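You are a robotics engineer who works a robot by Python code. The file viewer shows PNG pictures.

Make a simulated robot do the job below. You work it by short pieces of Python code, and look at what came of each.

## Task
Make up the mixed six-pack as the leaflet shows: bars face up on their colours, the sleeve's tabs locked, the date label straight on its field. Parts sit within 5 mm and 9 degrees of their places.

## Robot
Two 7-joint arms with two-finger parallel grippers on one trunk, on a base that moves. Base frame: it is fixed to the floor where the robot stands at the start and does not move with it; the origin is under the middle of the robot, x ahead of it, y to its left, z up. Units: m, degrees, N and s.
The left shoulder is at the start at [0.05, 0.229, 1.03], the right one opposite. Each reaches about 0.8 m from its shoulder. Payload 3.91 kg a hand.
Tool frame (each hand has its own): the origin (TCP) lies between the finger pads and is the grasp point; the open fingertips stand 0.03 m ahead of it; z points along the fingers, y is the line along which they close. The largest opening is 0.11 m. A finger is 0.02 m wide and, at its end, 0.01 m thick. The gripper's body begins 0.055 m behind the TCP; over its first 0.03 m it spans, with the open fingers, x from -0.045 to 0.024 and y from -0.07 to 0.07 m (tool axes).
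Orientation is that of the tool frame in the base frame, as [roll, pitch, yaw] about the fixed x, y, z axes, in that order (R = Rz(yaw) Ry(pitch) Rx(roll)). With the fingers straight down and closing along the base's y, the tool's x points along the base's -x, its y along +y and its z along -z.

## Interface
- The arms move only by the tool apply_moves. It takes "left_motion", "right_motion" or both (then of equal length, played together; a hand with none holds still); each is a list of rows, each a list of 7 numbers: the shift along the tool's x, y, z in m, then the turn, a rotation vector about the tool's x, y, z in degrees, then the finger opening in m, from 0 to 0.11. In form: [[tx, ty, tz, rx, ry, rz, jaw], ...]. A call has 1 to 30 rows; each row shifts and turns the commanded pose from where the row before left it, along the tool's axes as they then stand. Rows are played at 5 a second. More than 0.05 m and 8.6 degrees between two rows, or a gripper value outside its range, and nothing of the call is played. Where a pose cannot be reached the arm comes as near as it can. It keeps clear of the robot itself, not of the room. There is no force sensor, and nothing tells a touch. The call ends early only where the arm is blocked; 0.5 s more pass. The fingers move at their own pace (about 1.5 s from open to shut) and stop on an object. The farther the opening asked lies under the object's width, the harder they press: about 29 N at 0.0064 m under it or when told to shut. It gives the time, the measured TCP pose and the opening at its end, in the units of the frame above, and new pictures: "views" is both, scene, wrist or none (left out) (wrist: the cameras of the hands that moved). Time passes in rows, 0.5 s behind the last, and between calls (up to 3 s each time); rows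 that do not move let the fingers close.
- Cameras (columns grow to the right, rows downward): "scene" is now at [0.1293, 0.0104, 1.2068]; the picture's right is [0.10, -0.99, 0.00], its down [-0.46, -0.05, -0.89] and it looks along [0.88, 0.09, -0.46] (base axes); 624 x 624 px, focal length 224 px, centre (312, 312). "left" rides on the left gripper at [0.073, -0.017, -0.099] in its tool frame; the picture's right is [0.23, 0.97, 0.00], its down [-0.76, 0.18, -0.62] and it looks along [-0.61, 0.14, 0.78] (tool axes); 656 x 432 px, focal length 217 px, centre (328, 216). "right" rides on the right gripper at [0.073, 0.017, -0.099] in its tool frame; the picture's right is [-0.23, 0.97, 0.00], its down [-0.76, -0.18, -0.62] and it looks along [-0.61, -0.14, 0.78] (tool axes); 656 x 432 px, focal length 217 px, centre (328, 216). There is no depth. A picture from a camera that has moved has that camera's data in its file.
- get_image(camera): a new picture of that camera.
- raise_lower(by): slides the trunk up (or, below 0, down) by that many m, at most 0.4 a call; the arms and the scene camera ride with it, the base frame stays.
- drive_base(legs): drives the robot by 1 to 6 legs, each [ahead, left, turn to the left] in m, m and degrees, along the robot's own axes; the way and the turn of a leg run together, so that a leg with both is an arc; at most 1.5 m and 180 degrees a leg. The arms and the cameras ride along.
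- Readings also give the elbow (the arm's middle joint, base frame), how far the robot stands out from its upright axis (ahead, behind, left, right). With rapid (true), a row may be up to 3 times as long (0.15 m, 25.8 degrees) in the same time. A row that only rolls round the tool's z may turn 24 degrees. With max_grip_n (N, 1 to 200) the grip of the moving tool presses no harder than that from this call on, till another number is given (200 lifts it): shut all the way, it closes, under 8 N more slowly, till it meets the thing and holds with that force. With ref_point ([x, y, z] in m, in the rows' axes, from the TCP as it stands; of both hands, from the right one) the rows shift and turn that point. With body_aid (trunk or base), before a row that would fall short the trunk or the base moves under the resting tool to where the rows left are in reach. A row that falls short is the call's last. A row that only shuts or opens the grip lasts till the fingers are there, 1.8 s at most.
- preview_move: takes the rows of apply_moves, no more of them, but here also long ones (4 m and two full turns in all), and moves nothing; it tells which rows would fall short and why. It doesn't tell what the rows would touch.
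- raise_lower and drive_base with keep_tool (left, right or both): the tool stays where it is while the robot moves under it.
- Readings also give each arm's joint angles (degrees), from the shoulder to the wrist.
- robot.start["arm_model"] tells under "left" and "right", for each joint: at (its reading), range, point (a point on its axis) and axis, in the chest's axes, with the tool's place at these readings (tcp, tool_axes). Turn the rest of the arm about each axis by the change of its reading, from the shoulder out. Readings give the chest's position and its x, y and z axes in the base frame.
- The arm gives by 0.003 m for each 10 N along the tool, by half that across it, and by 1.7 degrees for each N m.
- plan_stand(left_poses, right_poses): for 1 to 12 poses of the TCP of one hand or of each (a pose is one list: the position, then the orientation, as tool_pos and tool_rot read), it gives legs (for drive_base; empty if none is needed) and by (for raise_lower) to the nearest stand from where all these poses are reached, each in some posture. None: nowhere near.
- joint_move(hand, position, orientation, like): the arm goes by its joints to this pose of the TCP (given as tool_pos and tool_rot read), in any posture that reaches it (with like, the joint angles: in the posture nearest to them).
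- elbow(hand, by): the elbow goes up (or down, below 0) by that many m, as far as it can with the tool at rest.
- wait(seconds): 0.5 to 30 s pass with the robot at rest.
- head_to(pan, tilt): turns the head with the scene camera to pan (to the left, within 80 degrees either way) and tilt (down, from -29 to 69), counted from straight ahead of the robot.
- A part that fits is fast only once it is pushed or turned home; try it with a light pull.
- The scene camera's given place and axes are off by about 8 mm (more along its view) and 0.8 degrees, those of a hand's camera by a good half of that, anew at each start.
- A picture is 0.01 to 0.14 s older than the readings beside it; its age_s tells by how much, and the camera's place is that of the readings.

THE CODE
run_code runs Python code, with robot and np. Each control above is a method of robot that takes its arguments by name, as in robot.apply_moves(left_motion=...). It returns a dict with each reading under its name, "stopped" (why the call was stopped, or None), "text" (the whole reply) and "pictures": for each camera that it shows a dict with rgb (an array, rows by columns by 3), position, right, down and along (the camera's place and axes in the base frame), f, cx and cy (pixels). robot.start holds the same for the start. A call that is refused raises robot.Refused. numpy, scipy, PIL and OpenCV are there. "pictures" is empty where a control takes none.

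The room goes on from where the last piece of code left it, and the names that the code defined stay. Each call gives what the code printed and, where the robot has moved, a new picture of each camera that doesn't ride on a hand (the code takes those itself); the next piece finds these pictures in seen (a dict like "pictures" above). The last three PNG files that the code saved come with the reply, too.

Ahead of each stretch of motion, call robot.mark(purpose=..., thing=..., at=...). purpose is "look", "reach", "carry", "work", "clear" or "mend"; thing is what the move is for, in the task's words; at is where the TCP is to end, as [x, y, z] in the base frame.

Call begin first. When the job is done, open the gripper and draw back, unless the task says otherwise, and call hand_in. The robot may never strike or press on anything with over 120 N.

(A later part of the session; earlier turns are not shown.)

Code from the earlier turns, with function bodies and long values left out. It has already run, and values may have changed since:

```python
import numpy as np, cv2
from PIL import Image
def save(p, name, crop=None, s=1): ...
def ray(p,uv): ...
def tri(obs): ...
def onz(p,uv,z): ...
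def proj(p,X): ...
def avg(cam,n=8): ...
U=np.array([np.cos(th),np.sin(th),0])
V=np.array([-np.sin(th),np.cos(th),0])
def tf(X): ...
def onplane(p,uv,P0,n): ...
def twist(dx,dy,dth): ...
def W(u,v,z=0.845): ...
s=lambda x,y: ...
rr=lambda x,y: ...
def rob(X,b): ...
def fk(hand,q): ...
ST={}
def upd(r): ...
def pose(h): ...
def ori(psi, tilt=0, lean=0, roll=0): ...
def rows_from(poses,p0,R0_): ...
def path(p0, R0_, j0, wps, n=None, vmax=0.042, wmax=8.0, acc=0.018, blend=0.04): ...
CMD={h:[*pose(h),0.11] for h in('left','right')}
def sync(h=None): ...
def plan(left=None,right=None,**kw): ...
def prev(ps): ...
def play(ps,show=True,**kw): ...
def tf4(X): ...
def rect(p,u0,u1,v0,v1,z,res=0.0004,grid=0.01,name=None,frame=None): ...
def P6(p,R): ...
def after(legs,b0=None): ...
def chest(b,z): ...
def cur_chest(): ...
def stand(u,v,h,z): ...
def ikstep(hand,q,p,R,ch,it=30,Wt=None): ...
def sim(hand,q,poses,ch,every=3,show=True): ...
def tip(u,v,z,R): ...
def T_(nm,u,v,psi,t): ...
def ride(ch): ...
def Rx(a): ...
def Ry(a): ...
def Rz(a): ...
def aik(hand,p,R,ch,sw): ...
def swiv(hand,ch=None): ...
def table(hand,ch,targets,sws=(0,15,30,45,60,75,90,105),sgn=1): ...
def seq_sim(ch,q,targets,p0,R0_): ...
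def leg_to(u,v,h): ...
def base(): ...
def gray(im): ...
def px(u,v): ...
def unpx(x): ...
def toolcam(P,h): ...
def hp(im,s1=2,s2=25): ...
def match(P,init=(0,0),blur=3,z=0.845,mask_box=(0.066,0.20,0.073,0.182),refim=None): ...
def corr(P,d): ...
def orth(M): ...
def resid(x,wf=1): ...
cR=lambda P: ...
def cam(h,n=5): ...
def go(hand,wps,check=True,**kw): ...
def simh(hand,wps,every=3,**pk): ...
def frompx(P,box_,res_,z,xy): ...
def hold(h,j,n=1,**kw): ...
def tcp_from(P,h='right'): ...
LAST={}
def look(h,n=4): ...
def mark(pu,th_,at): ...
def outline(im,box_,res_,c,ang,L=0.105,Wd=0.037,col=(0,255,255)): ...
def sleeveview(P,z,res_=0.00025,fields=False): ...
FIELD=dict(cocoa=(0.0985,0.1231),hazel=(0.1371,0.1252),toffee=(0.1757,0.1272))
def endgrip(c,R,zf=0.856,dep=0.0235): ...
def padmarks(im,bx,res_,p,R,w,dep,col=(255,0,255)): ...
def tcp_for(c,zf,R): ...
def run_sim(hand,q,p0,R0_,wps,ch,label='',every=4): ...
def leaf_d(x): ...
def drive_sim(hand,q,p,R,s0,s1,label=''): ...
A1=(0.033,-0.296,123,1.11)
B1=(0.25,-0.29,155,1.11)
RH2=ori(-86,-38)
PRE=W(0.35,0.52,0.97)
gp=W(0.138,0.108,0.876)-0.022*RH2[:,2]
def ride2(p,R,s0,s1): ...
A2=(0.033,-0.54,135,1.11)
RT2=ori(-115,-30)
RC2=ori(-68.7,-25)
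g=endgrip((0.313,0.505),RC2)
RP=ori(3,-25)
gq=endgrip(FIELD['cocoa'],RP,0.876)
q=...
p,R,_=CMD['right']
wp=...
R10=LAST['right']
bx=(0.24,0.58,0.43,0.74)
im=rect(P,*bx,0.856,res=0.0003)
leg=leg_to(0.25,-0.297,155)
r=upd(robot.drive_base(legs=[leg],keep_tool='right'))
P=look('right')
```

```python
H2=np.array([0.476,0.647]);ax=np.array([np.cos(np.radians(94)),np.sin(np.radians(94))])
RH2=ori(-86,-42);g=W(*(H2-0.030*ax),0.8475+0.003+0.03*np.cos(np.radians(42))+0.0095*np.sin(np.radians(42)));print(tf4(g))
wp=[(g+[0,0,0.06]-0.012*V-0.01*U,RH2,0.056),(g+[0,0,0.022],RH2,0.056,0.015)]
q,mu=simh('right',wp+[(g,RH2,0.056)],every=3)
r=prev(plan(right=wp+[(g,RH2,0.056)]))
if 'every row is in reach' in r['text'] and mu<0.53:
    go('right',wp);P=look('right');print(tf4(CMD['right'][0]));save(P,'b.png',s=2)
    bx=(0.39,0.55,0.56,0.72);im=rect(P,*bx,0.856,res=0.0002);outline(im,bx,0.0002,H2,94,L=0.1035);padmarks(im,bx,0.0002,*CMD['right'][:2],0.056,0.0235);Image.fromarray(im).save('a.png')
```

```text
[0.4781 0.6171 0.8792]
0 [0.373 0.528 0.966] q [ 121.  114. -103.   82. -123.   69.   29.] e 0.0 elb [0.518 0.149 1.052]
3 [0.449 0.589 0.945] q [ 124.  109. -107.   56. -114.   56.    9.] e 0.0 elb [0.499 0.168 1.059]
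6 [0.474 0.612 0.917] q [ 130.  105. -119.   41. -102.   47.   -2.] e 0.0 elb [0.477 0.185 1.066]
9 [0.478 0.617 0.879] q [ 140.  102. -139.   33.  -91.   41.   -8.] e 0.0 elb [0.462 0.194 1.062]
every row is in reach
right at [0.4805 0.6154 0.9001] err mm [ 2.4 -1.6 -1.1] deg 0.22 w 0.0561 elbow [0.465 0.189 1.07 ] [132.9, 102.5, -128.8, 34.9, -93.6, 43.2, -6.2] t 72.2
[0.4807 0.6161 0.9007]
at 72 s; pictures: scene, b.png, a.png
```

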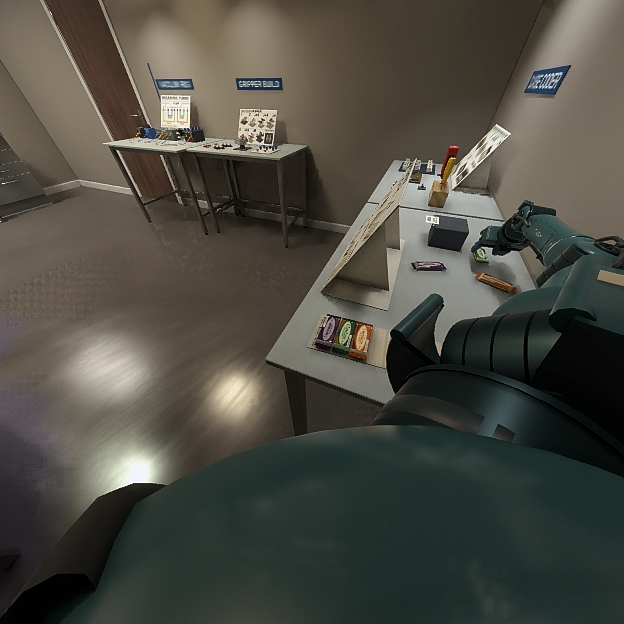

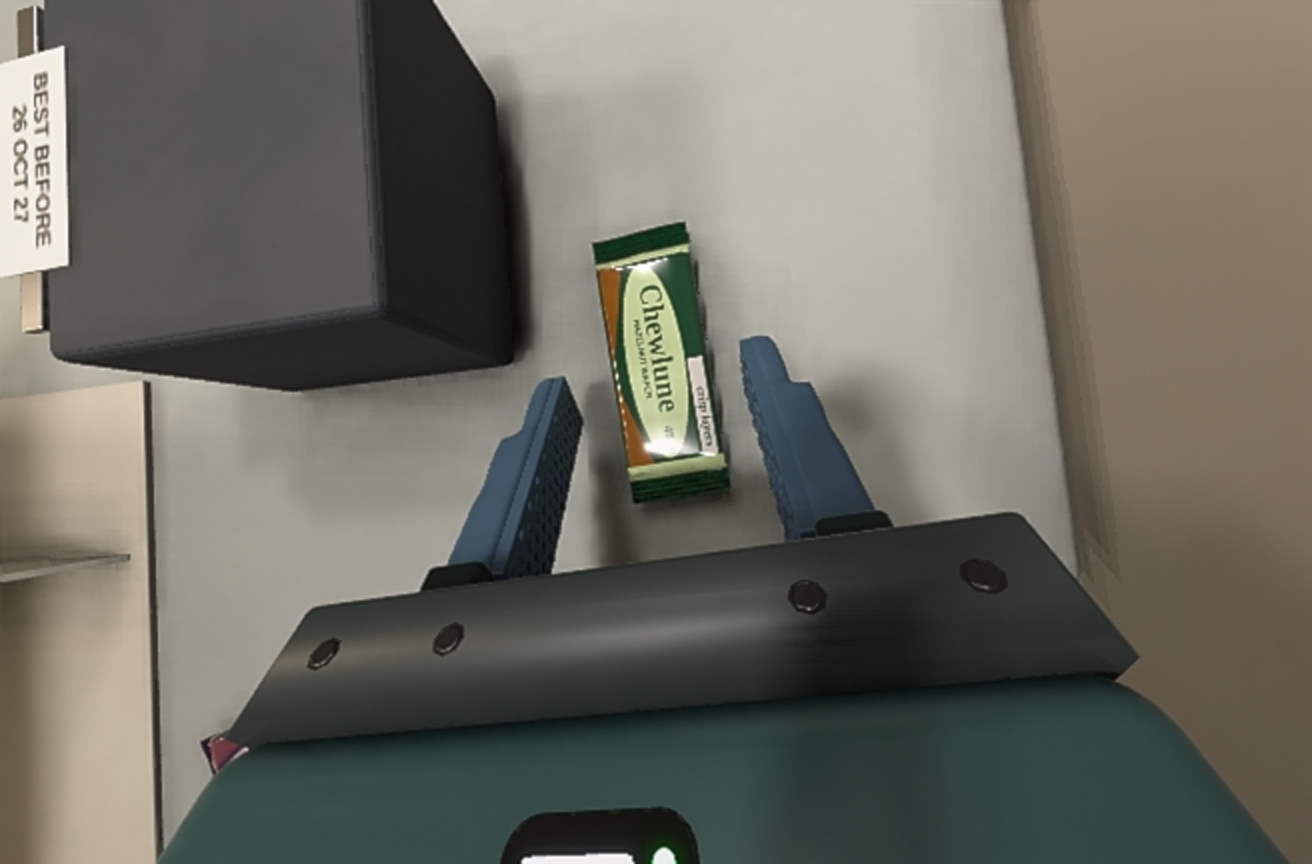

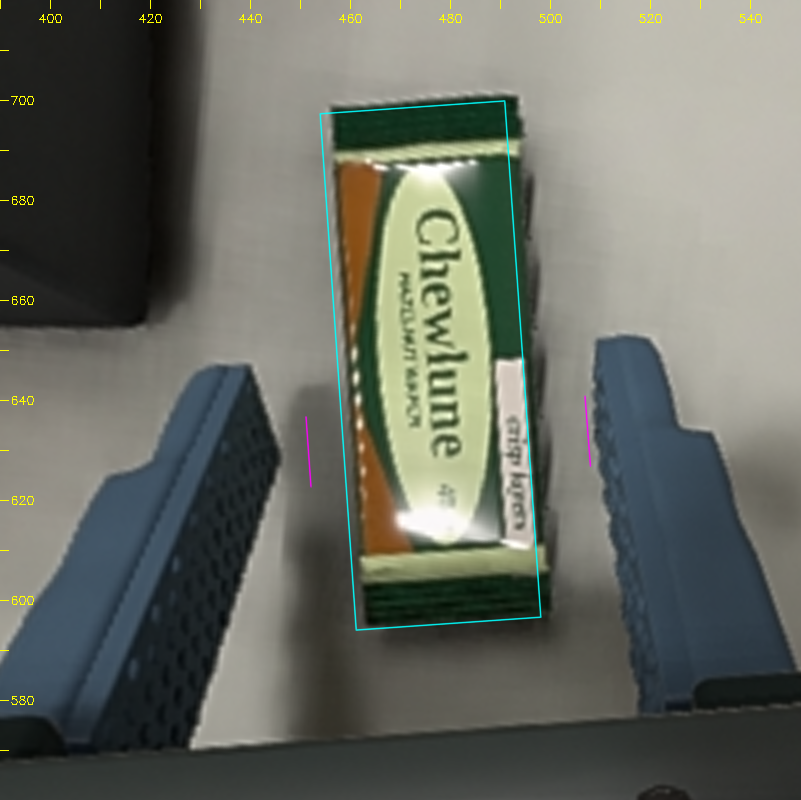

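```python
R11=LAST['right']
H2=np.array([0.478,0.648]);g=W(*(H2-0.031*ax),0.880)
go('right',[(g,RH2,0.052)],vmax=0.015,show=False)
hold('right',0.0,max_grip_n=12)
P=look('right');R12=LAST['right'];print(tf4(CMD['right'][0]))
im=rect(P,*bx,0.856,res=0.0002);outline(im,bx,0.0002,H2,94,L=0.1035);Image.fromarray(im).save('a.png')
Image.fromarray(np.hstack([rect(cR(Q),0.25,0.43,0.65,0.80,0.915,res=0.0003) for Q in(R10,R11)])).save('b.png')
```

```text
right at [0.4772 0.6163 0.8802] err mm [-2.9 -0.7  0.2] deg 0.37 w 0.0368 elbow [0.46  0.192 1.064] [140.9, 102.7, -138.9, 32.9, -92.0, 40.7, -6.7] t 74.4
[0.4776 0.6158 0.8825]
at 74 s; pictures: scene, a.png, b.png
```

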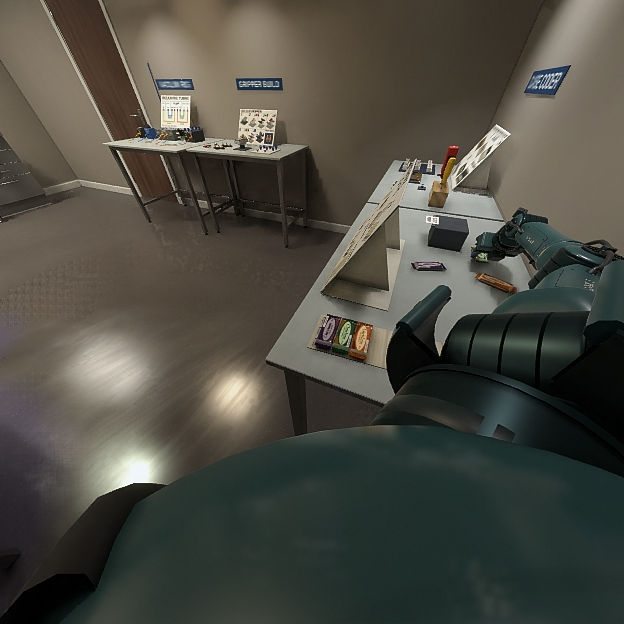

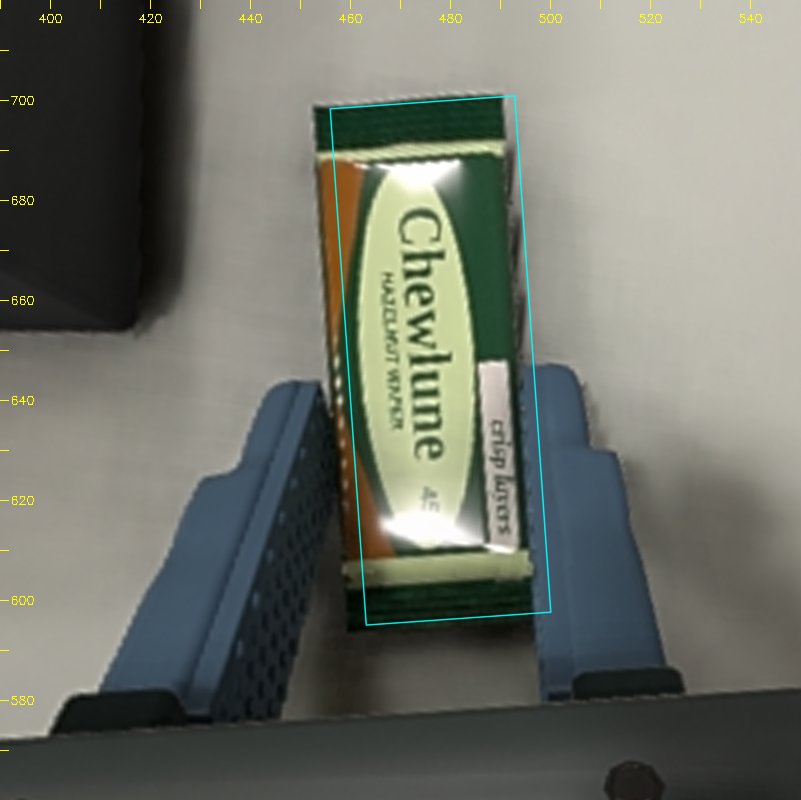

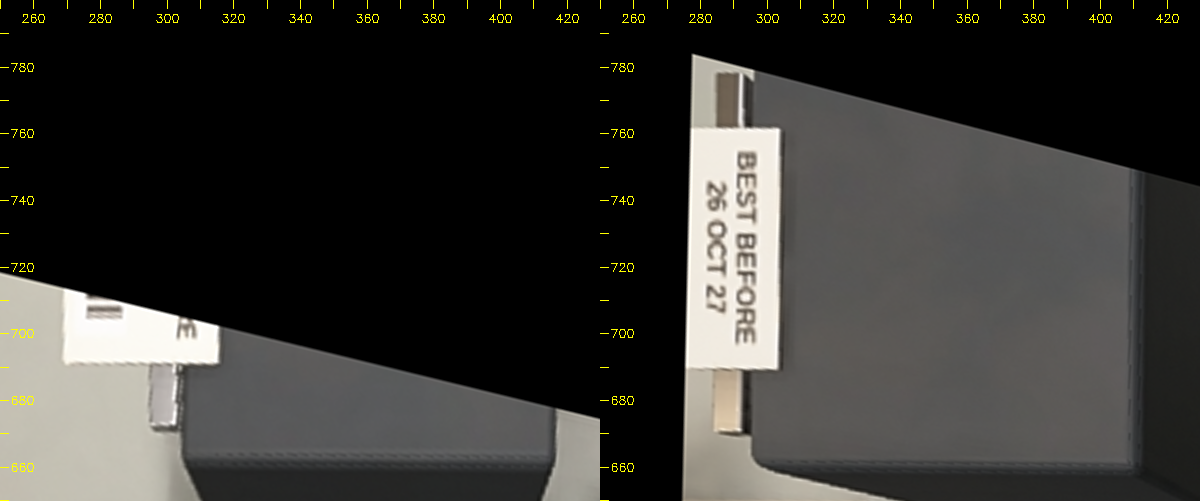

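```python
p,R,_=CMD['right'];OFF=R.T@(W(0.4748,0.6467,0.858)-p);print(OFF)
RP=ori(-87,-42);f=FIELD['hazel'];gp=tcp_for(f,0.876,RP);mark('carry','hazelnut bar',gp)
go('right',[(p+[0,0,0.055]-0.01*V,RH2,0),(W(0.38,0.535,0.96),RH2,0)],blend=0.03)
b0=base();s0=(*b0[0],b0[1],1.11);leg=leg_to(0.033,-0.54,135);p,R=pose('right');E=np.array(ST['right_elbow'])
for f_ in(0.2,0.4,0.6,0.8,1):
    a=after([list(np.array(leg)*f_)]);s1=(*a[0],a[1],1.11);print(a,tf(ride2(p,R,s0,s1)[0]),tf(ride2(E,R,s0,s1)[0]))
```

```text
[ 0.00666713 -0.00073669  0.03896727]
right at [0.3795 0.5352 0.9588] err mm [-0.5  0.2 -1.2] deg 0.32 w 0.0364 elbow [0.524 0.144 1.055] [116.7, 115.3, -103.1, 81.9, -122.8, 62.3, 30.3] t 76.3
(array([ 0.214, -0.356]), np.float64(150.1)) [0.398 0.472 0.959] [0.516 0.071 1.055]
(array([ 0.173, -0.406]), np.float64(146.3)) [0.411 0.408 0.959] [5.020e-01 1.000e-03 1.055e+00]
(array([ 0.13 , -0.454]), np.float64(142.6)) [0.42  0.343 0.959] [ 0.485 -0.07   1.055]
(array([ 0.083, -0.498]), np.float64(138.8)) [0.425 0.278 0.959] [ 0.463 -0.138  1.055]
(array([ 0.033, -0.54 ]), np.float64(135.0)) [0.426 0.211 0.959] [ 0.436 -0.206  1.055]
at 76 s; pictures: scene
```

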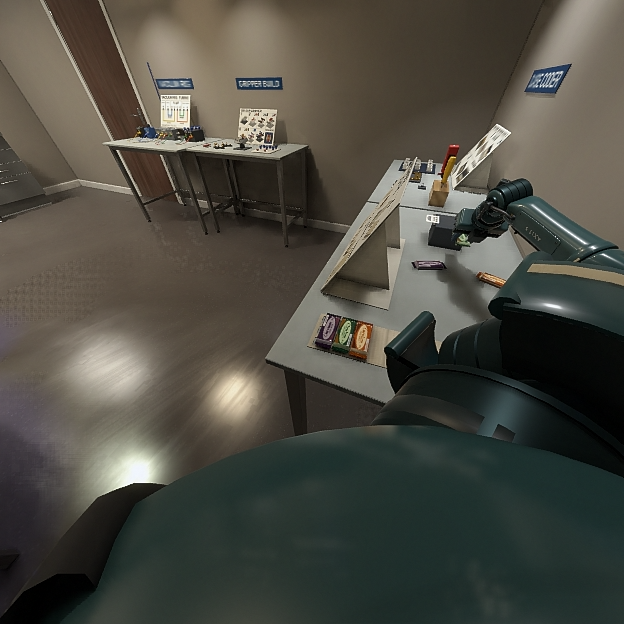

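```python
r=upd(robot.drive_base(legs=[leg]));print(r['stopped'],base(),tf4(pose('right')[0]),tf(ST['right_elbow']),'short' in r['text'])
P=look('right');sync('left')
wp=[(gp+[0,0,0.055]+0.01*U,RP,0),(gp+[0,0,0.009],RP,0,0.015)]
q,mu=simh('right',wp,every=4)
if mu<0.53:
    go('right',wp,blend=0.03)
    P=look('right');p,R,_=CMD['right'];c=tf4(p+R@OFF);print('bar',c,f)
    Image.fromarray(np.hstack([sleeveview(P,0.8595),sleeveview(P,c[2])])).save('a.png');save(P,'b.png',s=2)
```

```text
None (array([ 0.031, -0.54 ]), 135.2) [0.4238 0.2062 0.9584] [ 0.433 -0.208  1.056] False
0 [0.41  0.2   0.959] q [ 116.  116. -103.   85. -123.   63.   32.] e 0.0 elb [ 0.434 -0.214  1.055]
4 [0.262 0.14  0.957] q [ 115.  117. -108.  113. -129.   70.   49.] e 0.0 elb [ 0.436 -0.22   1.053]
8 [0.15  0.095 0.946] q [ 115.  108. -115.  126. -134.   74.   66.] e 0.0 elb [ 0.418 -0.179  1.071]
11 [0.139 0.094 0.909] q [ 113.  106. -121.  125. -140.   69.   73.] e 0.0 elb [ 0.413 -0.17   1.077]
right at [0.1383 0.0942 0.9079] err mm [-1.2 -0.  -1.6] deg 0.14 w 0.0364 elbow [ 0.414 -0.168  1.08 ] [110.6, 105.1, -120.0, 125.1, -140.4, 68.9, 73.6] t 82.7
bar [0.1363 0.125  0.8844] (0.1371, 0.1252)
at 83 s; pictures: scene, a.png, b.png
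```

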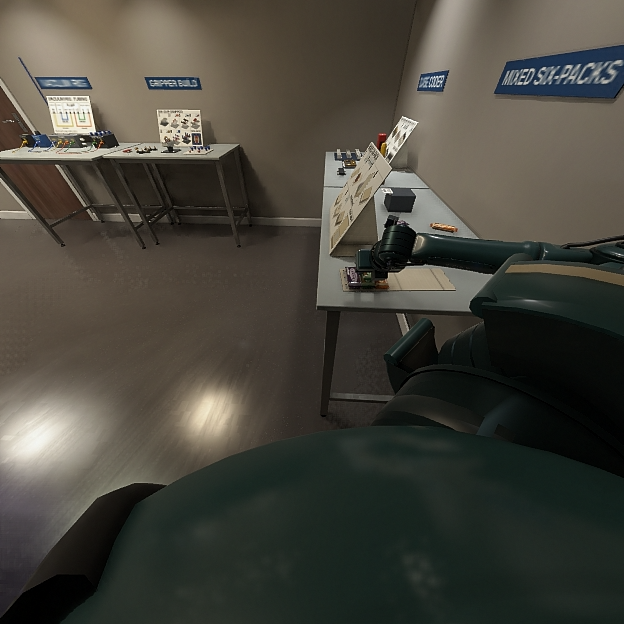

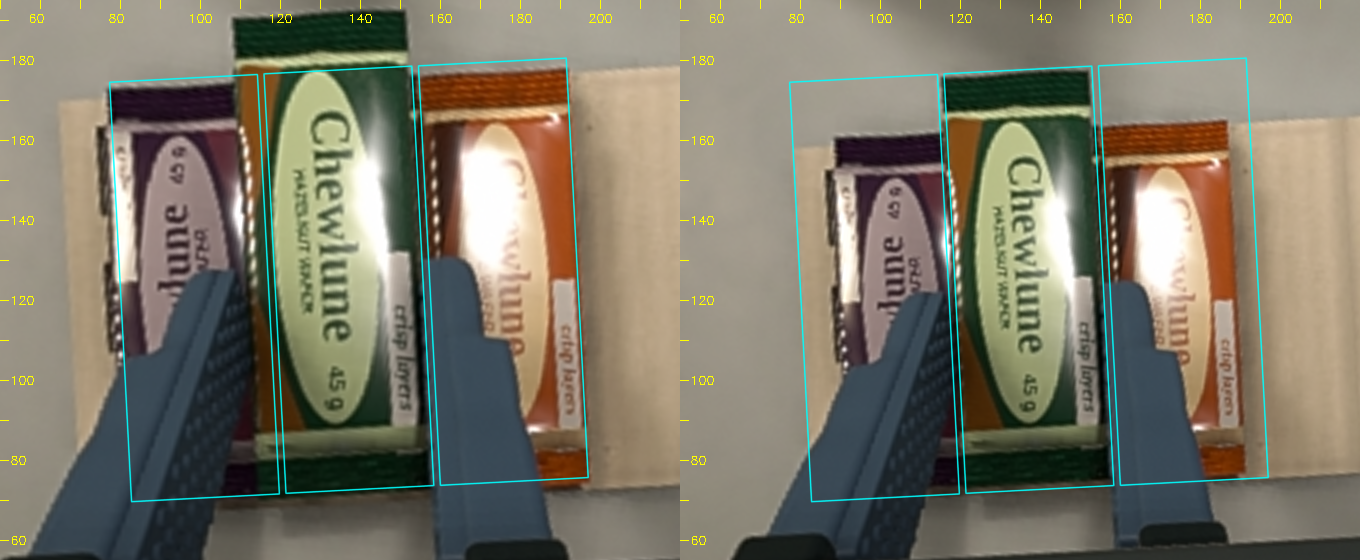

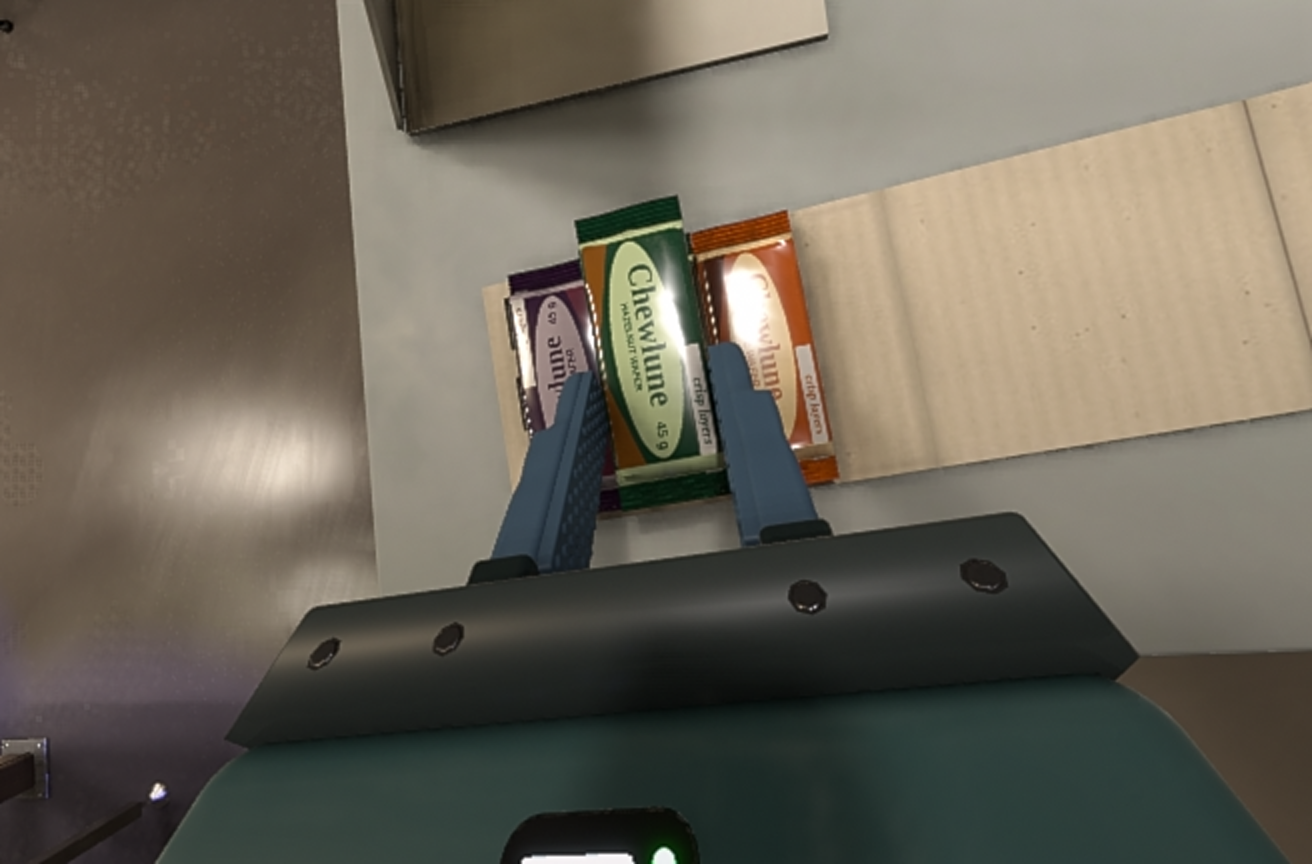

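```python
go('right',[(tcp_for((0.1369,0.1243),0.875,RP),RP,0)],vmax=0.008)
P=look('right');p,R,_=CMD['right'];c=tf4(p+R@OFF);print('bar',c,f)
Image.fromarray(np.hstack([sleeveview(P,0.8595),sleeveview(P,c[2])])).save('a.png')
L3=avg('left',3);save(np.rot90(L3['rgb'],2),'b.png',s=2)
S5=avg('scene',3);save(S5,'c.png',(320,230,420,310),10)
```

```text
right at [0.1401 0.0929 0.899 ] err mm [ 0.8 -0.4 -0.5] deg 0.1 w 0.0364 elbow [ 0.414 -0.168  1.08 ] [109.6, 105.0, -121.0, 124.8, -141.6, 67.6, 74.7] t 83.7
bar [0.1374 0.1246 0.8756] (0.1371, 0.1252)
at 84 s; pictures: scene, a.png, b.png, c.png
```

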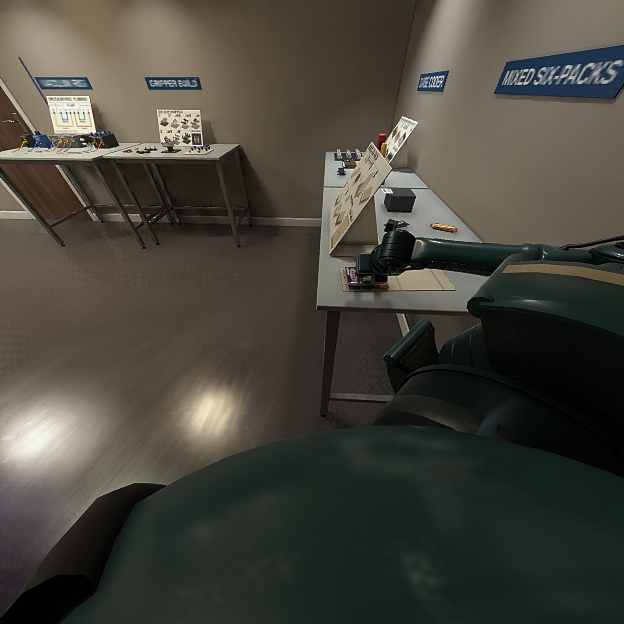

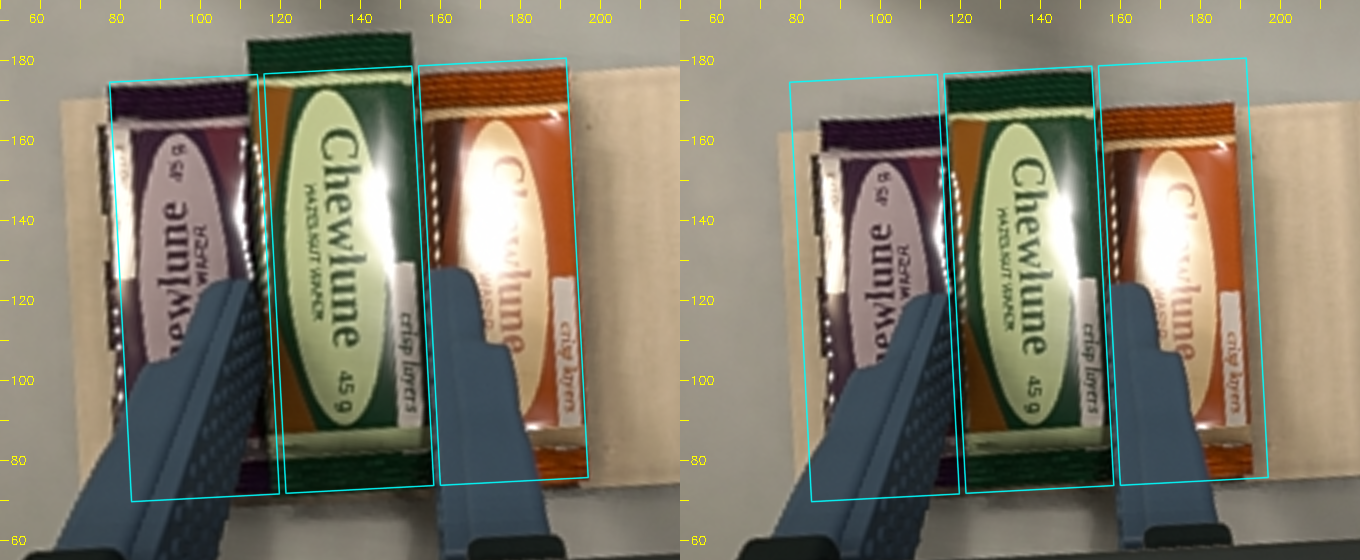

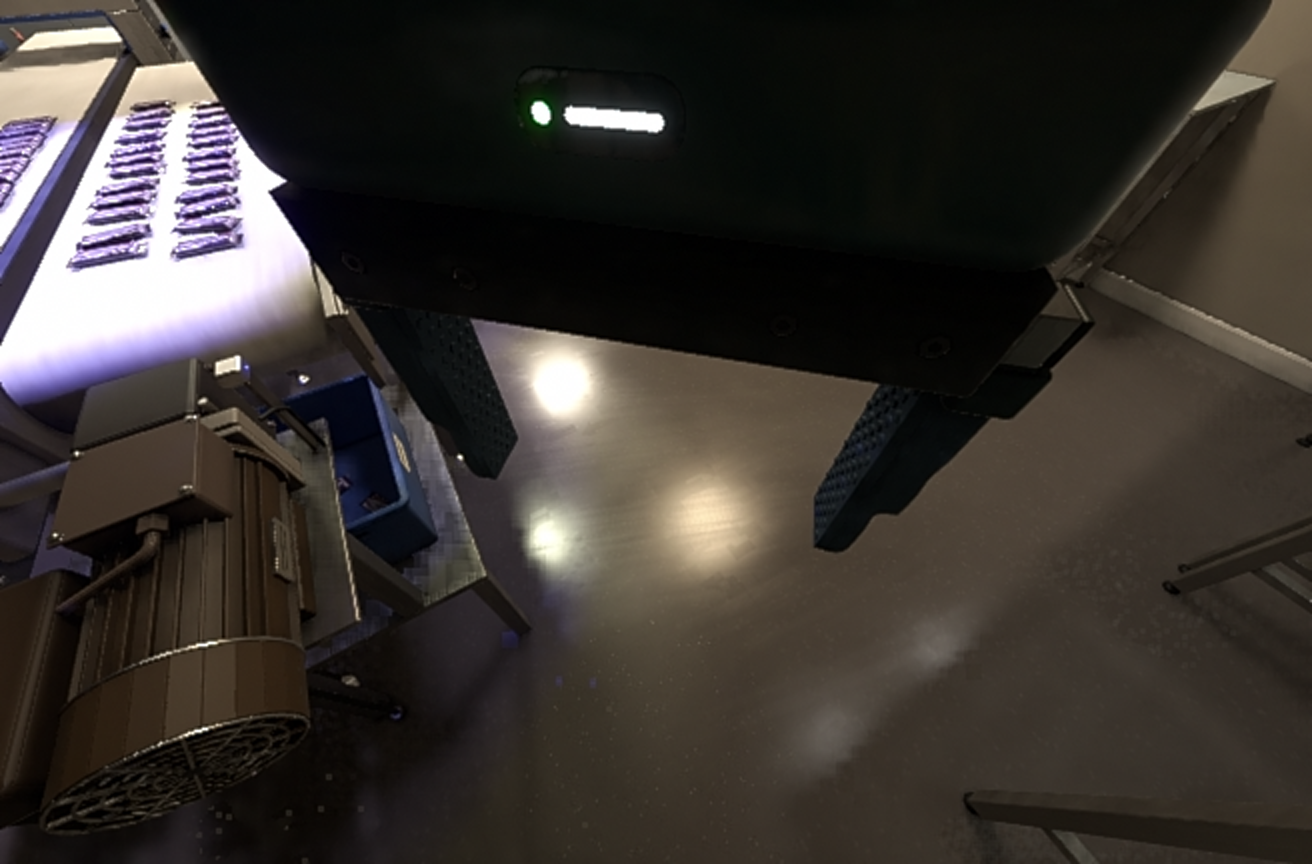

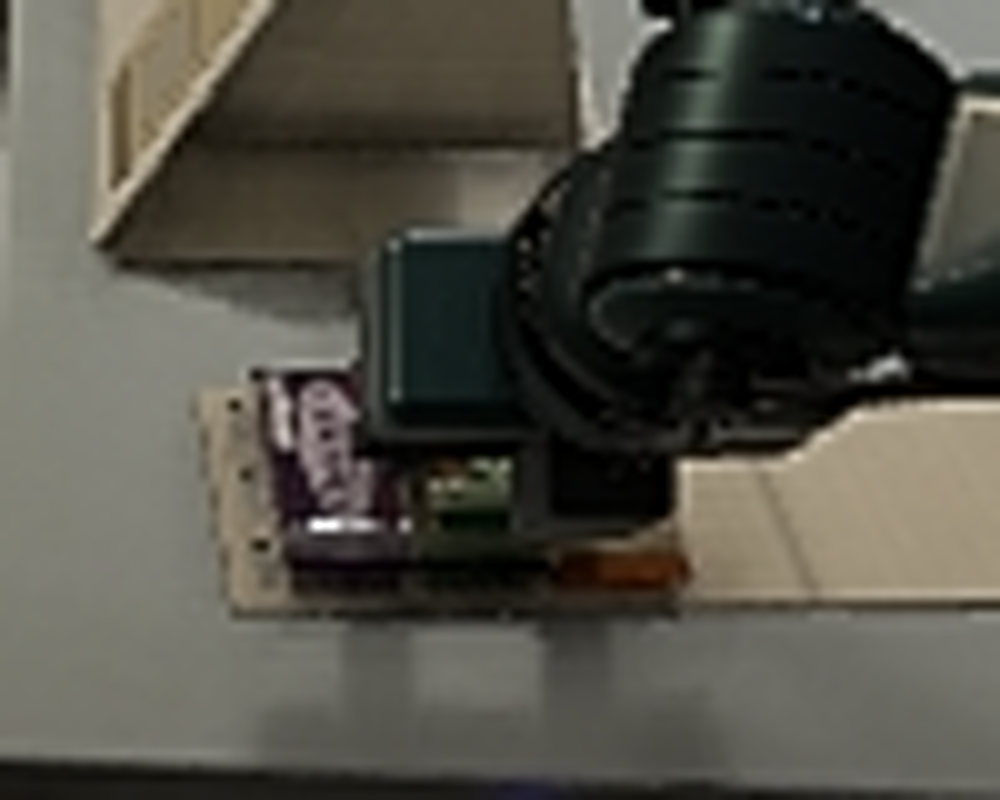

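```python
print('left hand',tf(pose('left')[0]),'cam',tf(L3['position']),'elbow',tf(ST['left_elbow']))
for nm,uv in dict(foot=rr(397,712),shelfleg=rr(525,632)).items(): print(nm,tf(onz(L3,uv,0)))
for nm,uv in dict(motor=rr(305,720),motor2=rr(50,825),belt=rr(310,250),belt2=rr(20,400)).items(): print(nm,[tf(onz(L3,uv,z)) for z in(0.7,0.85,1.0)])
p,R,_=CMD['right'];mark('clear','hazelnut bar',p+[0,0,0.06])
hold('right',0.05,show=False)
RT2=ori(-115,-30);T2=(0.5025,0.4868);mark('reach','toffee bar',endgrip(T2,RT2))
go('right',[(p+[0,0,0.06]-0.005*V,R,0.056,0.025),(W(0.33,0.12,0.97),ori(-100,-30),0.11)])
P=look('right');R13=LAST['right']
Image.fromarray(np.hstack([sleeveview(P,0.8595),sleeveview(P,0.876)])).save('a.png');save(P,'b.png',s=2)
```

```text
left hand [-0.453 -0.505  1.19 ] cam [-0.389 -0.545  1.288] elbow [-0.363 -0.784  1.321]
foot [-0.843 -1.029  0.   ]
shelfleg [-0.852 -0.688  0.   ]
motor [array([-0.643, -0.856,  0.7  ]), array([-0.578, -0.777,  0.85 ]), array([-0.513, -0.697,  1.   ])]
motor2 [array([-0.68 , -1.084,  0.7  ]), array([-0.606, -0.946,  0.85 ]), array([-0.531, -0.809,  1.   ])]
belt [array([-1.778, -0.744,  0.7  ]), array([-1.424, -0.693,  0.85 ]), array([-1.069, -0.642,  1.   ])]
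belt2 [array([-1.471, -1.255,  0.7  ]), array([-1.195, -1.074,  0.85 ]), array([-0.919, -0.893,  1.   ])]
right at [0.3278 0.1199 0.9686] err mm [-2.2 -0.1 -1.4] deg 0.48 w 0.1075 elbow [ 0.439 -0.23   1.053] [115.1, 119.6, -98.2, 105.3, -117.3, 83.3, 39.1] t 86.6
at 87 s; pictures: scene, a.png, b.png
```

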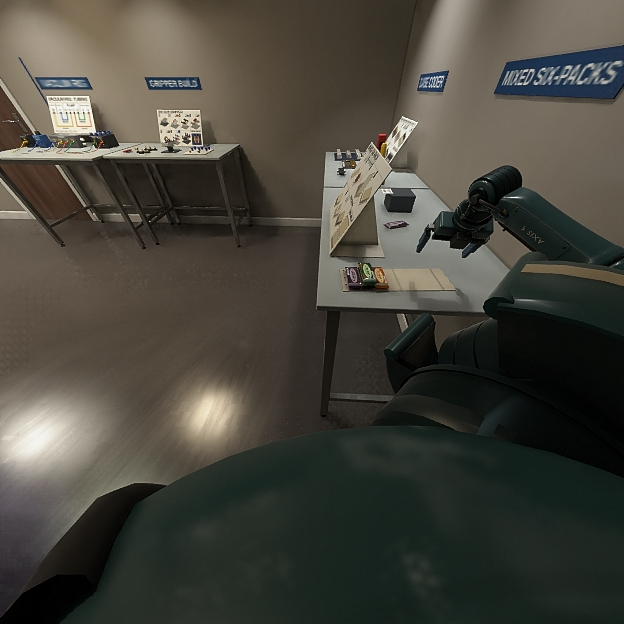

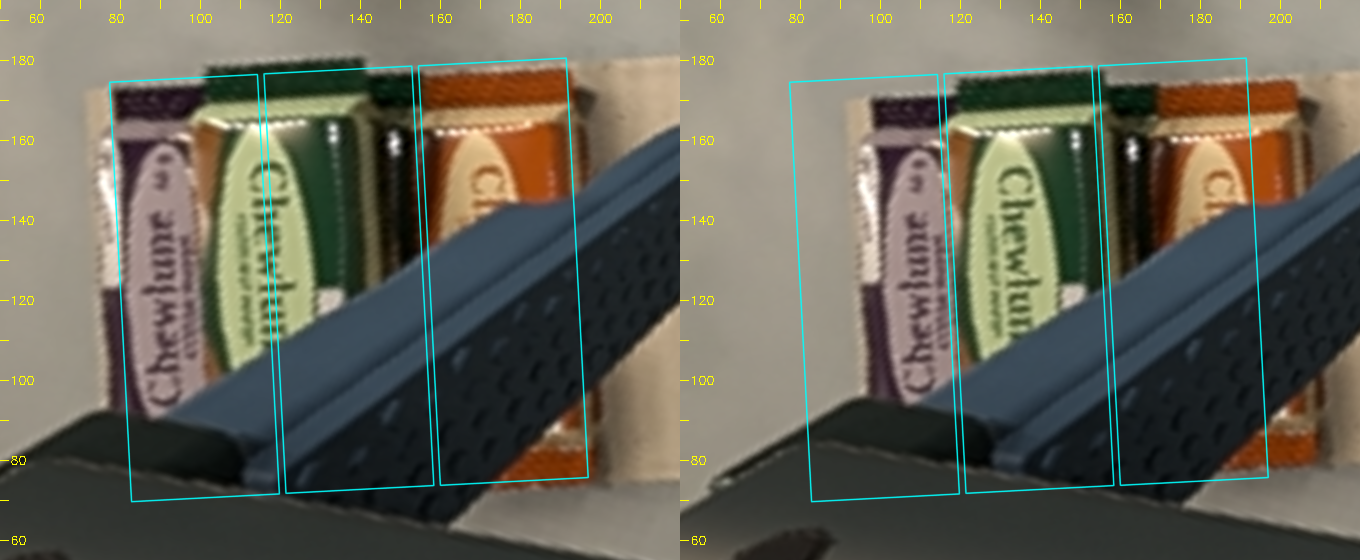

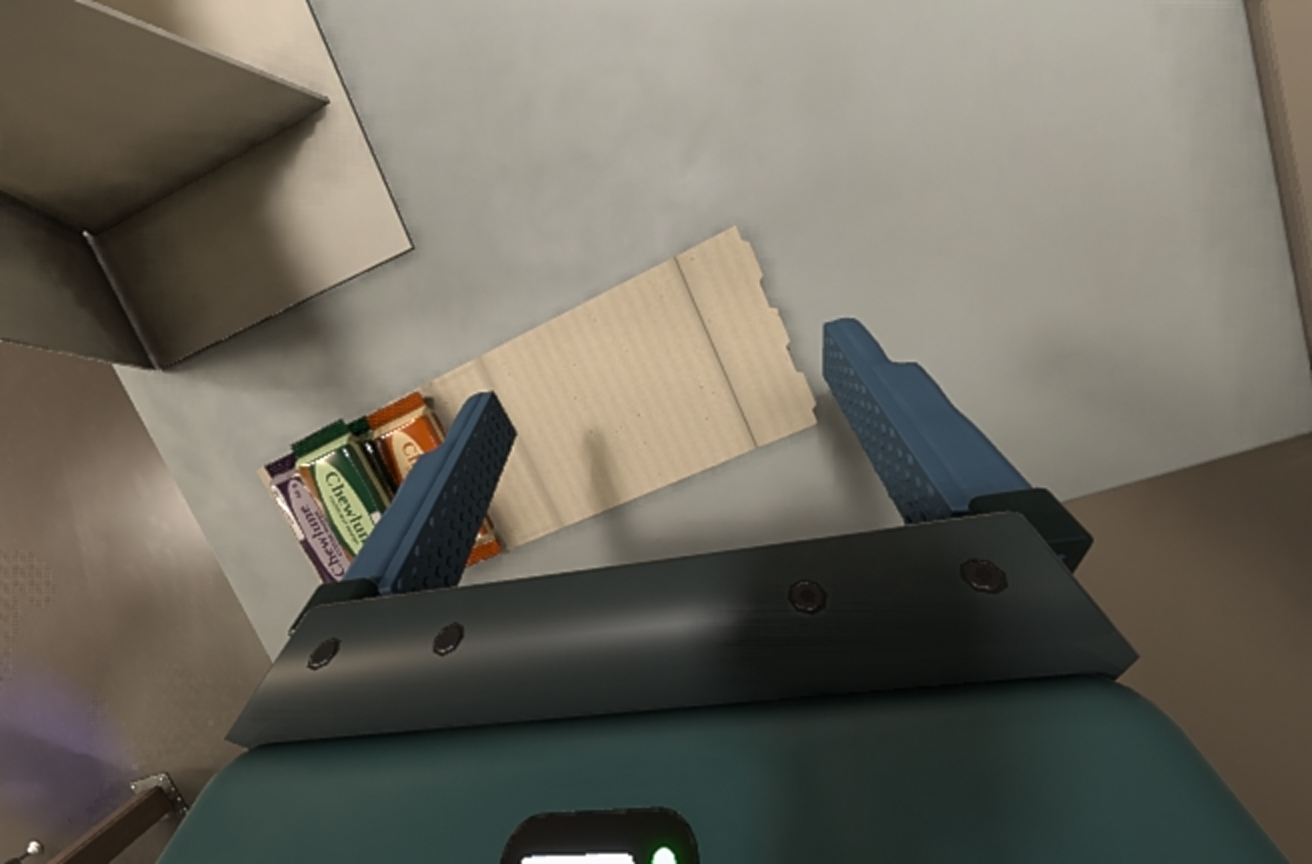

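```python
leg=leg_to(0.033,-0.300,123);b0=base();s0=(*b0[0],b0[1],1.11);p,R=pose('right');E=np.array(ST['right_elbow'])
for f_ in(0.5,1):
    a=after([list(np.array(leg)*f_)]);s1=(*a[0],a[1],1.11);print(a,tf(ride2(p,R,s0,s1)[0]),tf(ride2(E,R,s0,s1)[0]))
r=upd(robot.drive_base(legs=[leg]));print(r['stopped'],base(),tf4(pose('right')[0]),tf(ST['right_elbow']),'short' in r['text'])
P=look('right');sync('left')
def endgrip(c,R,zf=0.8555,zlow=0.8487):
    # pad's lowest corner at zlow; pad's cut with the fin plane centred on c
    z=R[:,2];x=R[:,0];h=0.03*abs(z[2])+0.0095*abs(x[2]);pz=zlow+h
    ts=np.linspace(-0.0095,0.0095,41);ds=(zf-pz-ts*x[2])/z[2];m=ds<=0.03;mid=(ts[m][:,None]*x+ds[m][:,None]*z).mean(0)
    return W(*c,zf)-mid
g=endgrip(T2,RT2);print(tf4(g))
wp=[(g+[0,0,0.06]-0.015*V,RT2,0.11),(g+[0,0,0.017],RT2,0.11,0.015)]
q,mu=simh('right',wp+[(g,RT2,.11)],every=4)
r=prev(plan(right=wp+[(g,RT2,.11)]))
if 'every row is in reach' in r['text'] and mu<0.53:
    go('right',wp,blend=0.03);P=look('right');print(tf4(CMD['right'][0]),'aim',tf4(g))
    bx=(0.42,0.585,0.42,0.555);im=rect(P,*bx,0.856,res=0.00015);outline(im,bx,0.00015,T2,-25,L=0.1035);padmarks(im,bx,0.00015,*CMD['right'][:2],0.11,0.0235);Image.fromarray(im).save('a.png')
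```

```text
(array([ 0.025, -0.42 ]), np.float64(129.1)) [0.39  0.205 0.969] [ 0.464 -0.155  1.053]
(array([ 0.033, -0.3  ]), np.float64(123.0)) [0.463 0.282 0.969] [ 0.498 -0.083  1.053]
None (array([ 0.03, -0.3 ]), 122.5) [0.4638 0.2794 0.9688] [ 0.498 -0.09   1.053] False
[0.4981 0.4773 0.8794]
0 [0.467 0.293 0.967] q [ 115.  117.  -99.  102. -117.   82.   39.] e 0.0 elb [ 0.497 -0.077  1.056]
4 [0.493 0.434 0.944] q [ 114.   90. -114.   60. -105.   63.   31.] e 0.0 elb [0.448 0.047 1.112]
8 [0.498 0.475 0.904] q [ 100.   77. -119.   39.  -85.   51.   23.] e 0.0 elb [0.402 0.097 1.118]
10 [0.498 0.477 0.879] q [  94.   75. -119.   36.  -79.   48.   21.] e 0.0 elb [0.393 0.105 1.109]
every row is in reach
right at [0.4989 0.4777 0.8951] err mm [ 0.9  0.4 -1.3] deg 0.2 w 0.1075 elbow [0.397 0.098 1.112] [94.1, 76.2, -113.6, 37.2, -84.2, 50.5, 21.3] t 91.3
[0.4995 0.478  0.8954] aim [0.4981 0.4773 0.8794]
at 91 s; pictures: scene, a.png
```

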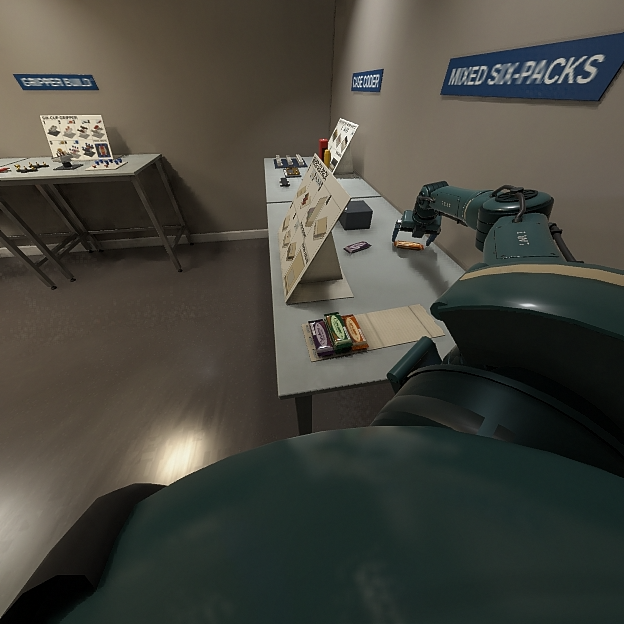

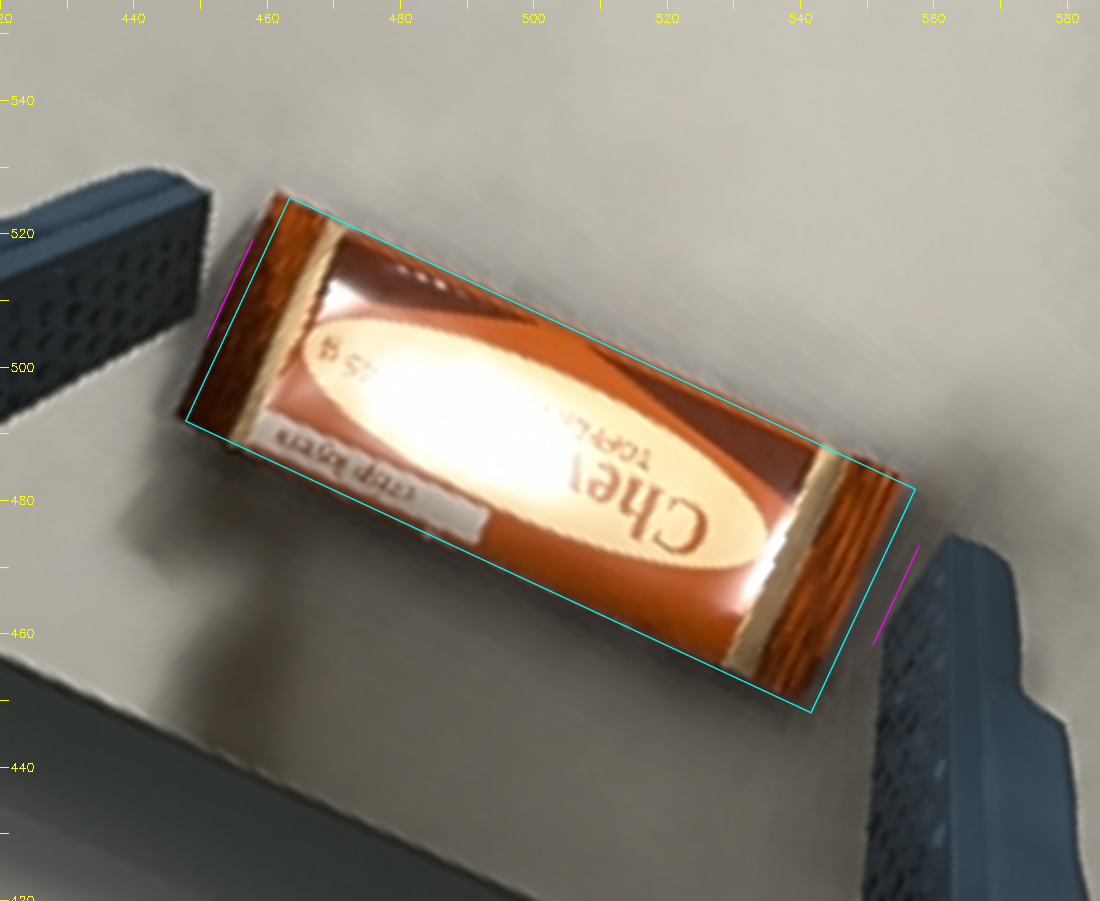

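```python
T2=(0.5005,0.4886);RT2=ori(-114.5,-30);g=endgrip(T2,RT2)
p,R,_=CMD['right'];h=g+[0,0,0.0125]
play({'right':[((p+h)/2,RT2,0.103),(h,RT2,0.11),(h,RT2,0.11)]})
P=look('right');print(tf4(CMD['right'][0]),'aim',tf4(g))
im=rect(P,*bx,0.856,res=0.00015);outline(im,bx,0.00015,T2,-24.5,L=0.1035);padmarks(im,bx,0.00015,*CMD['right'][:2],ST['right_width'],0.0235);Image.fromarray(im).save('a.png')
```

```text
right at [0.4946 0.4774 0.8905] err mm [-1.6 -1.7 -1.4] deg 0.53 w 0.1099 elbow [0.396 0.1   1.111] [93.8, 75.9, -113.9, 37.9, -84.9, 50.4, 22.5] t 92.0
[0.4951 0.4784 0.8927] aim [0.4961 0.479  0.8794]
at 92 s; pictures: scene, a.png
```

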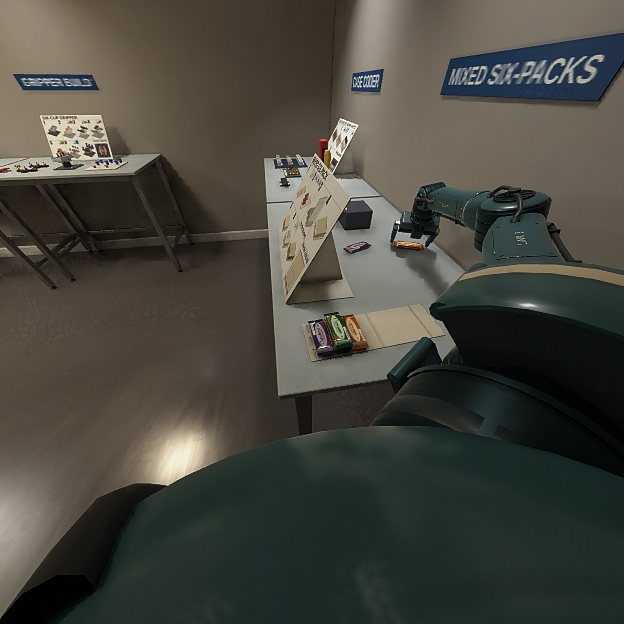

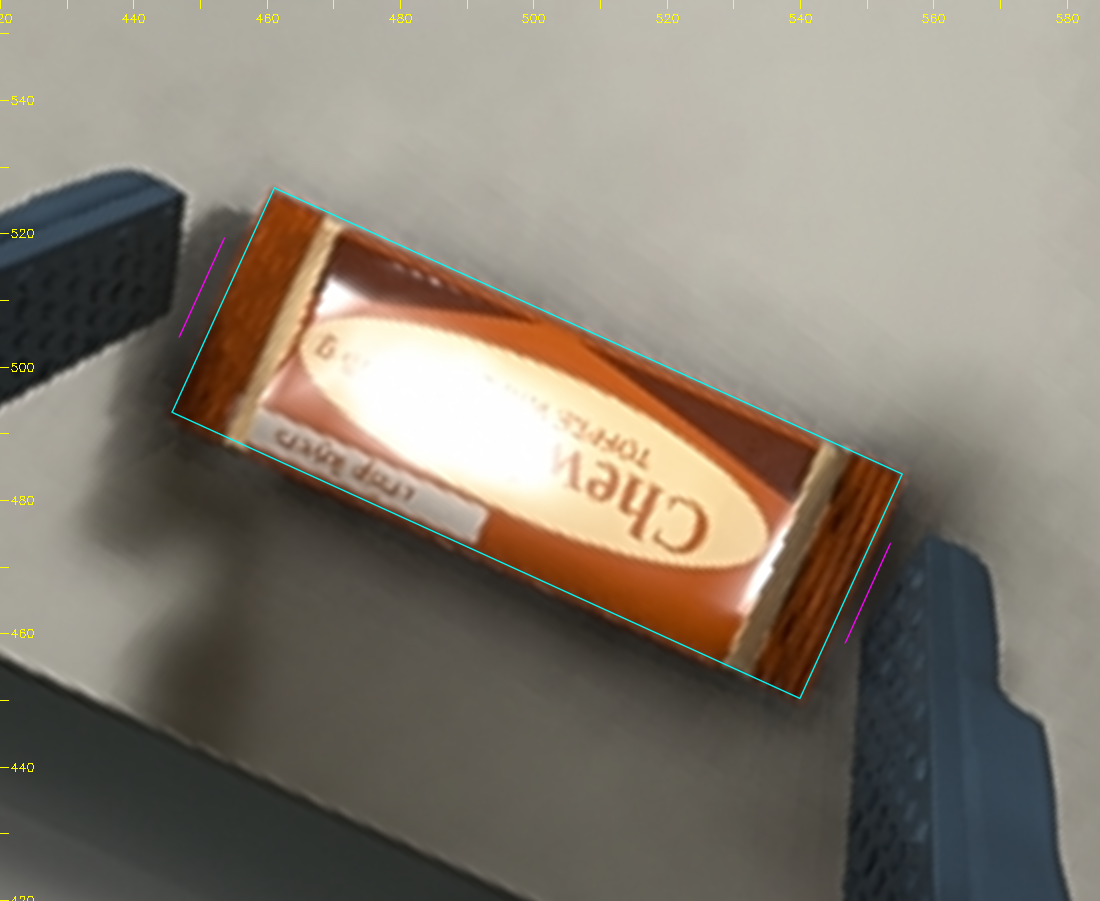

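```python
p=CMD['right'][0];g2=np.array([(p[0]+g[0])/2,(p[1]+g[1])/2,g[2]+0.0006])
go('right',[(g2,RT2,0.11)],vmax=0.01,show=False)
hold('right',0.0,max_grip_n=8)
P=look('right');print(tf4(CMD['right'][0]))
im=rect(P,*bx,0.856,res=0.00015);outline(im,bx,0.00015,T2,-24.5,L=0.1035);padmarks(im,bx,0.00015,*CMD['right'][:2],ST['right_width'],0.0235);Image.fromarray(im).save('a.png')
```

```text
right at [0.4959 0.4772 0.8799] err mm [ 0.2 -1.5 -0.1] deg 0.59 w 0.1036 elbow [0.393 0.102 1.105] [91.0, 75.2, -113.6, 36.5, -82.5, 48.5, 22.0] t 93.7
[0.4955 0.4777 0.8814]
at 94 s; pictures: scene, a.png
```

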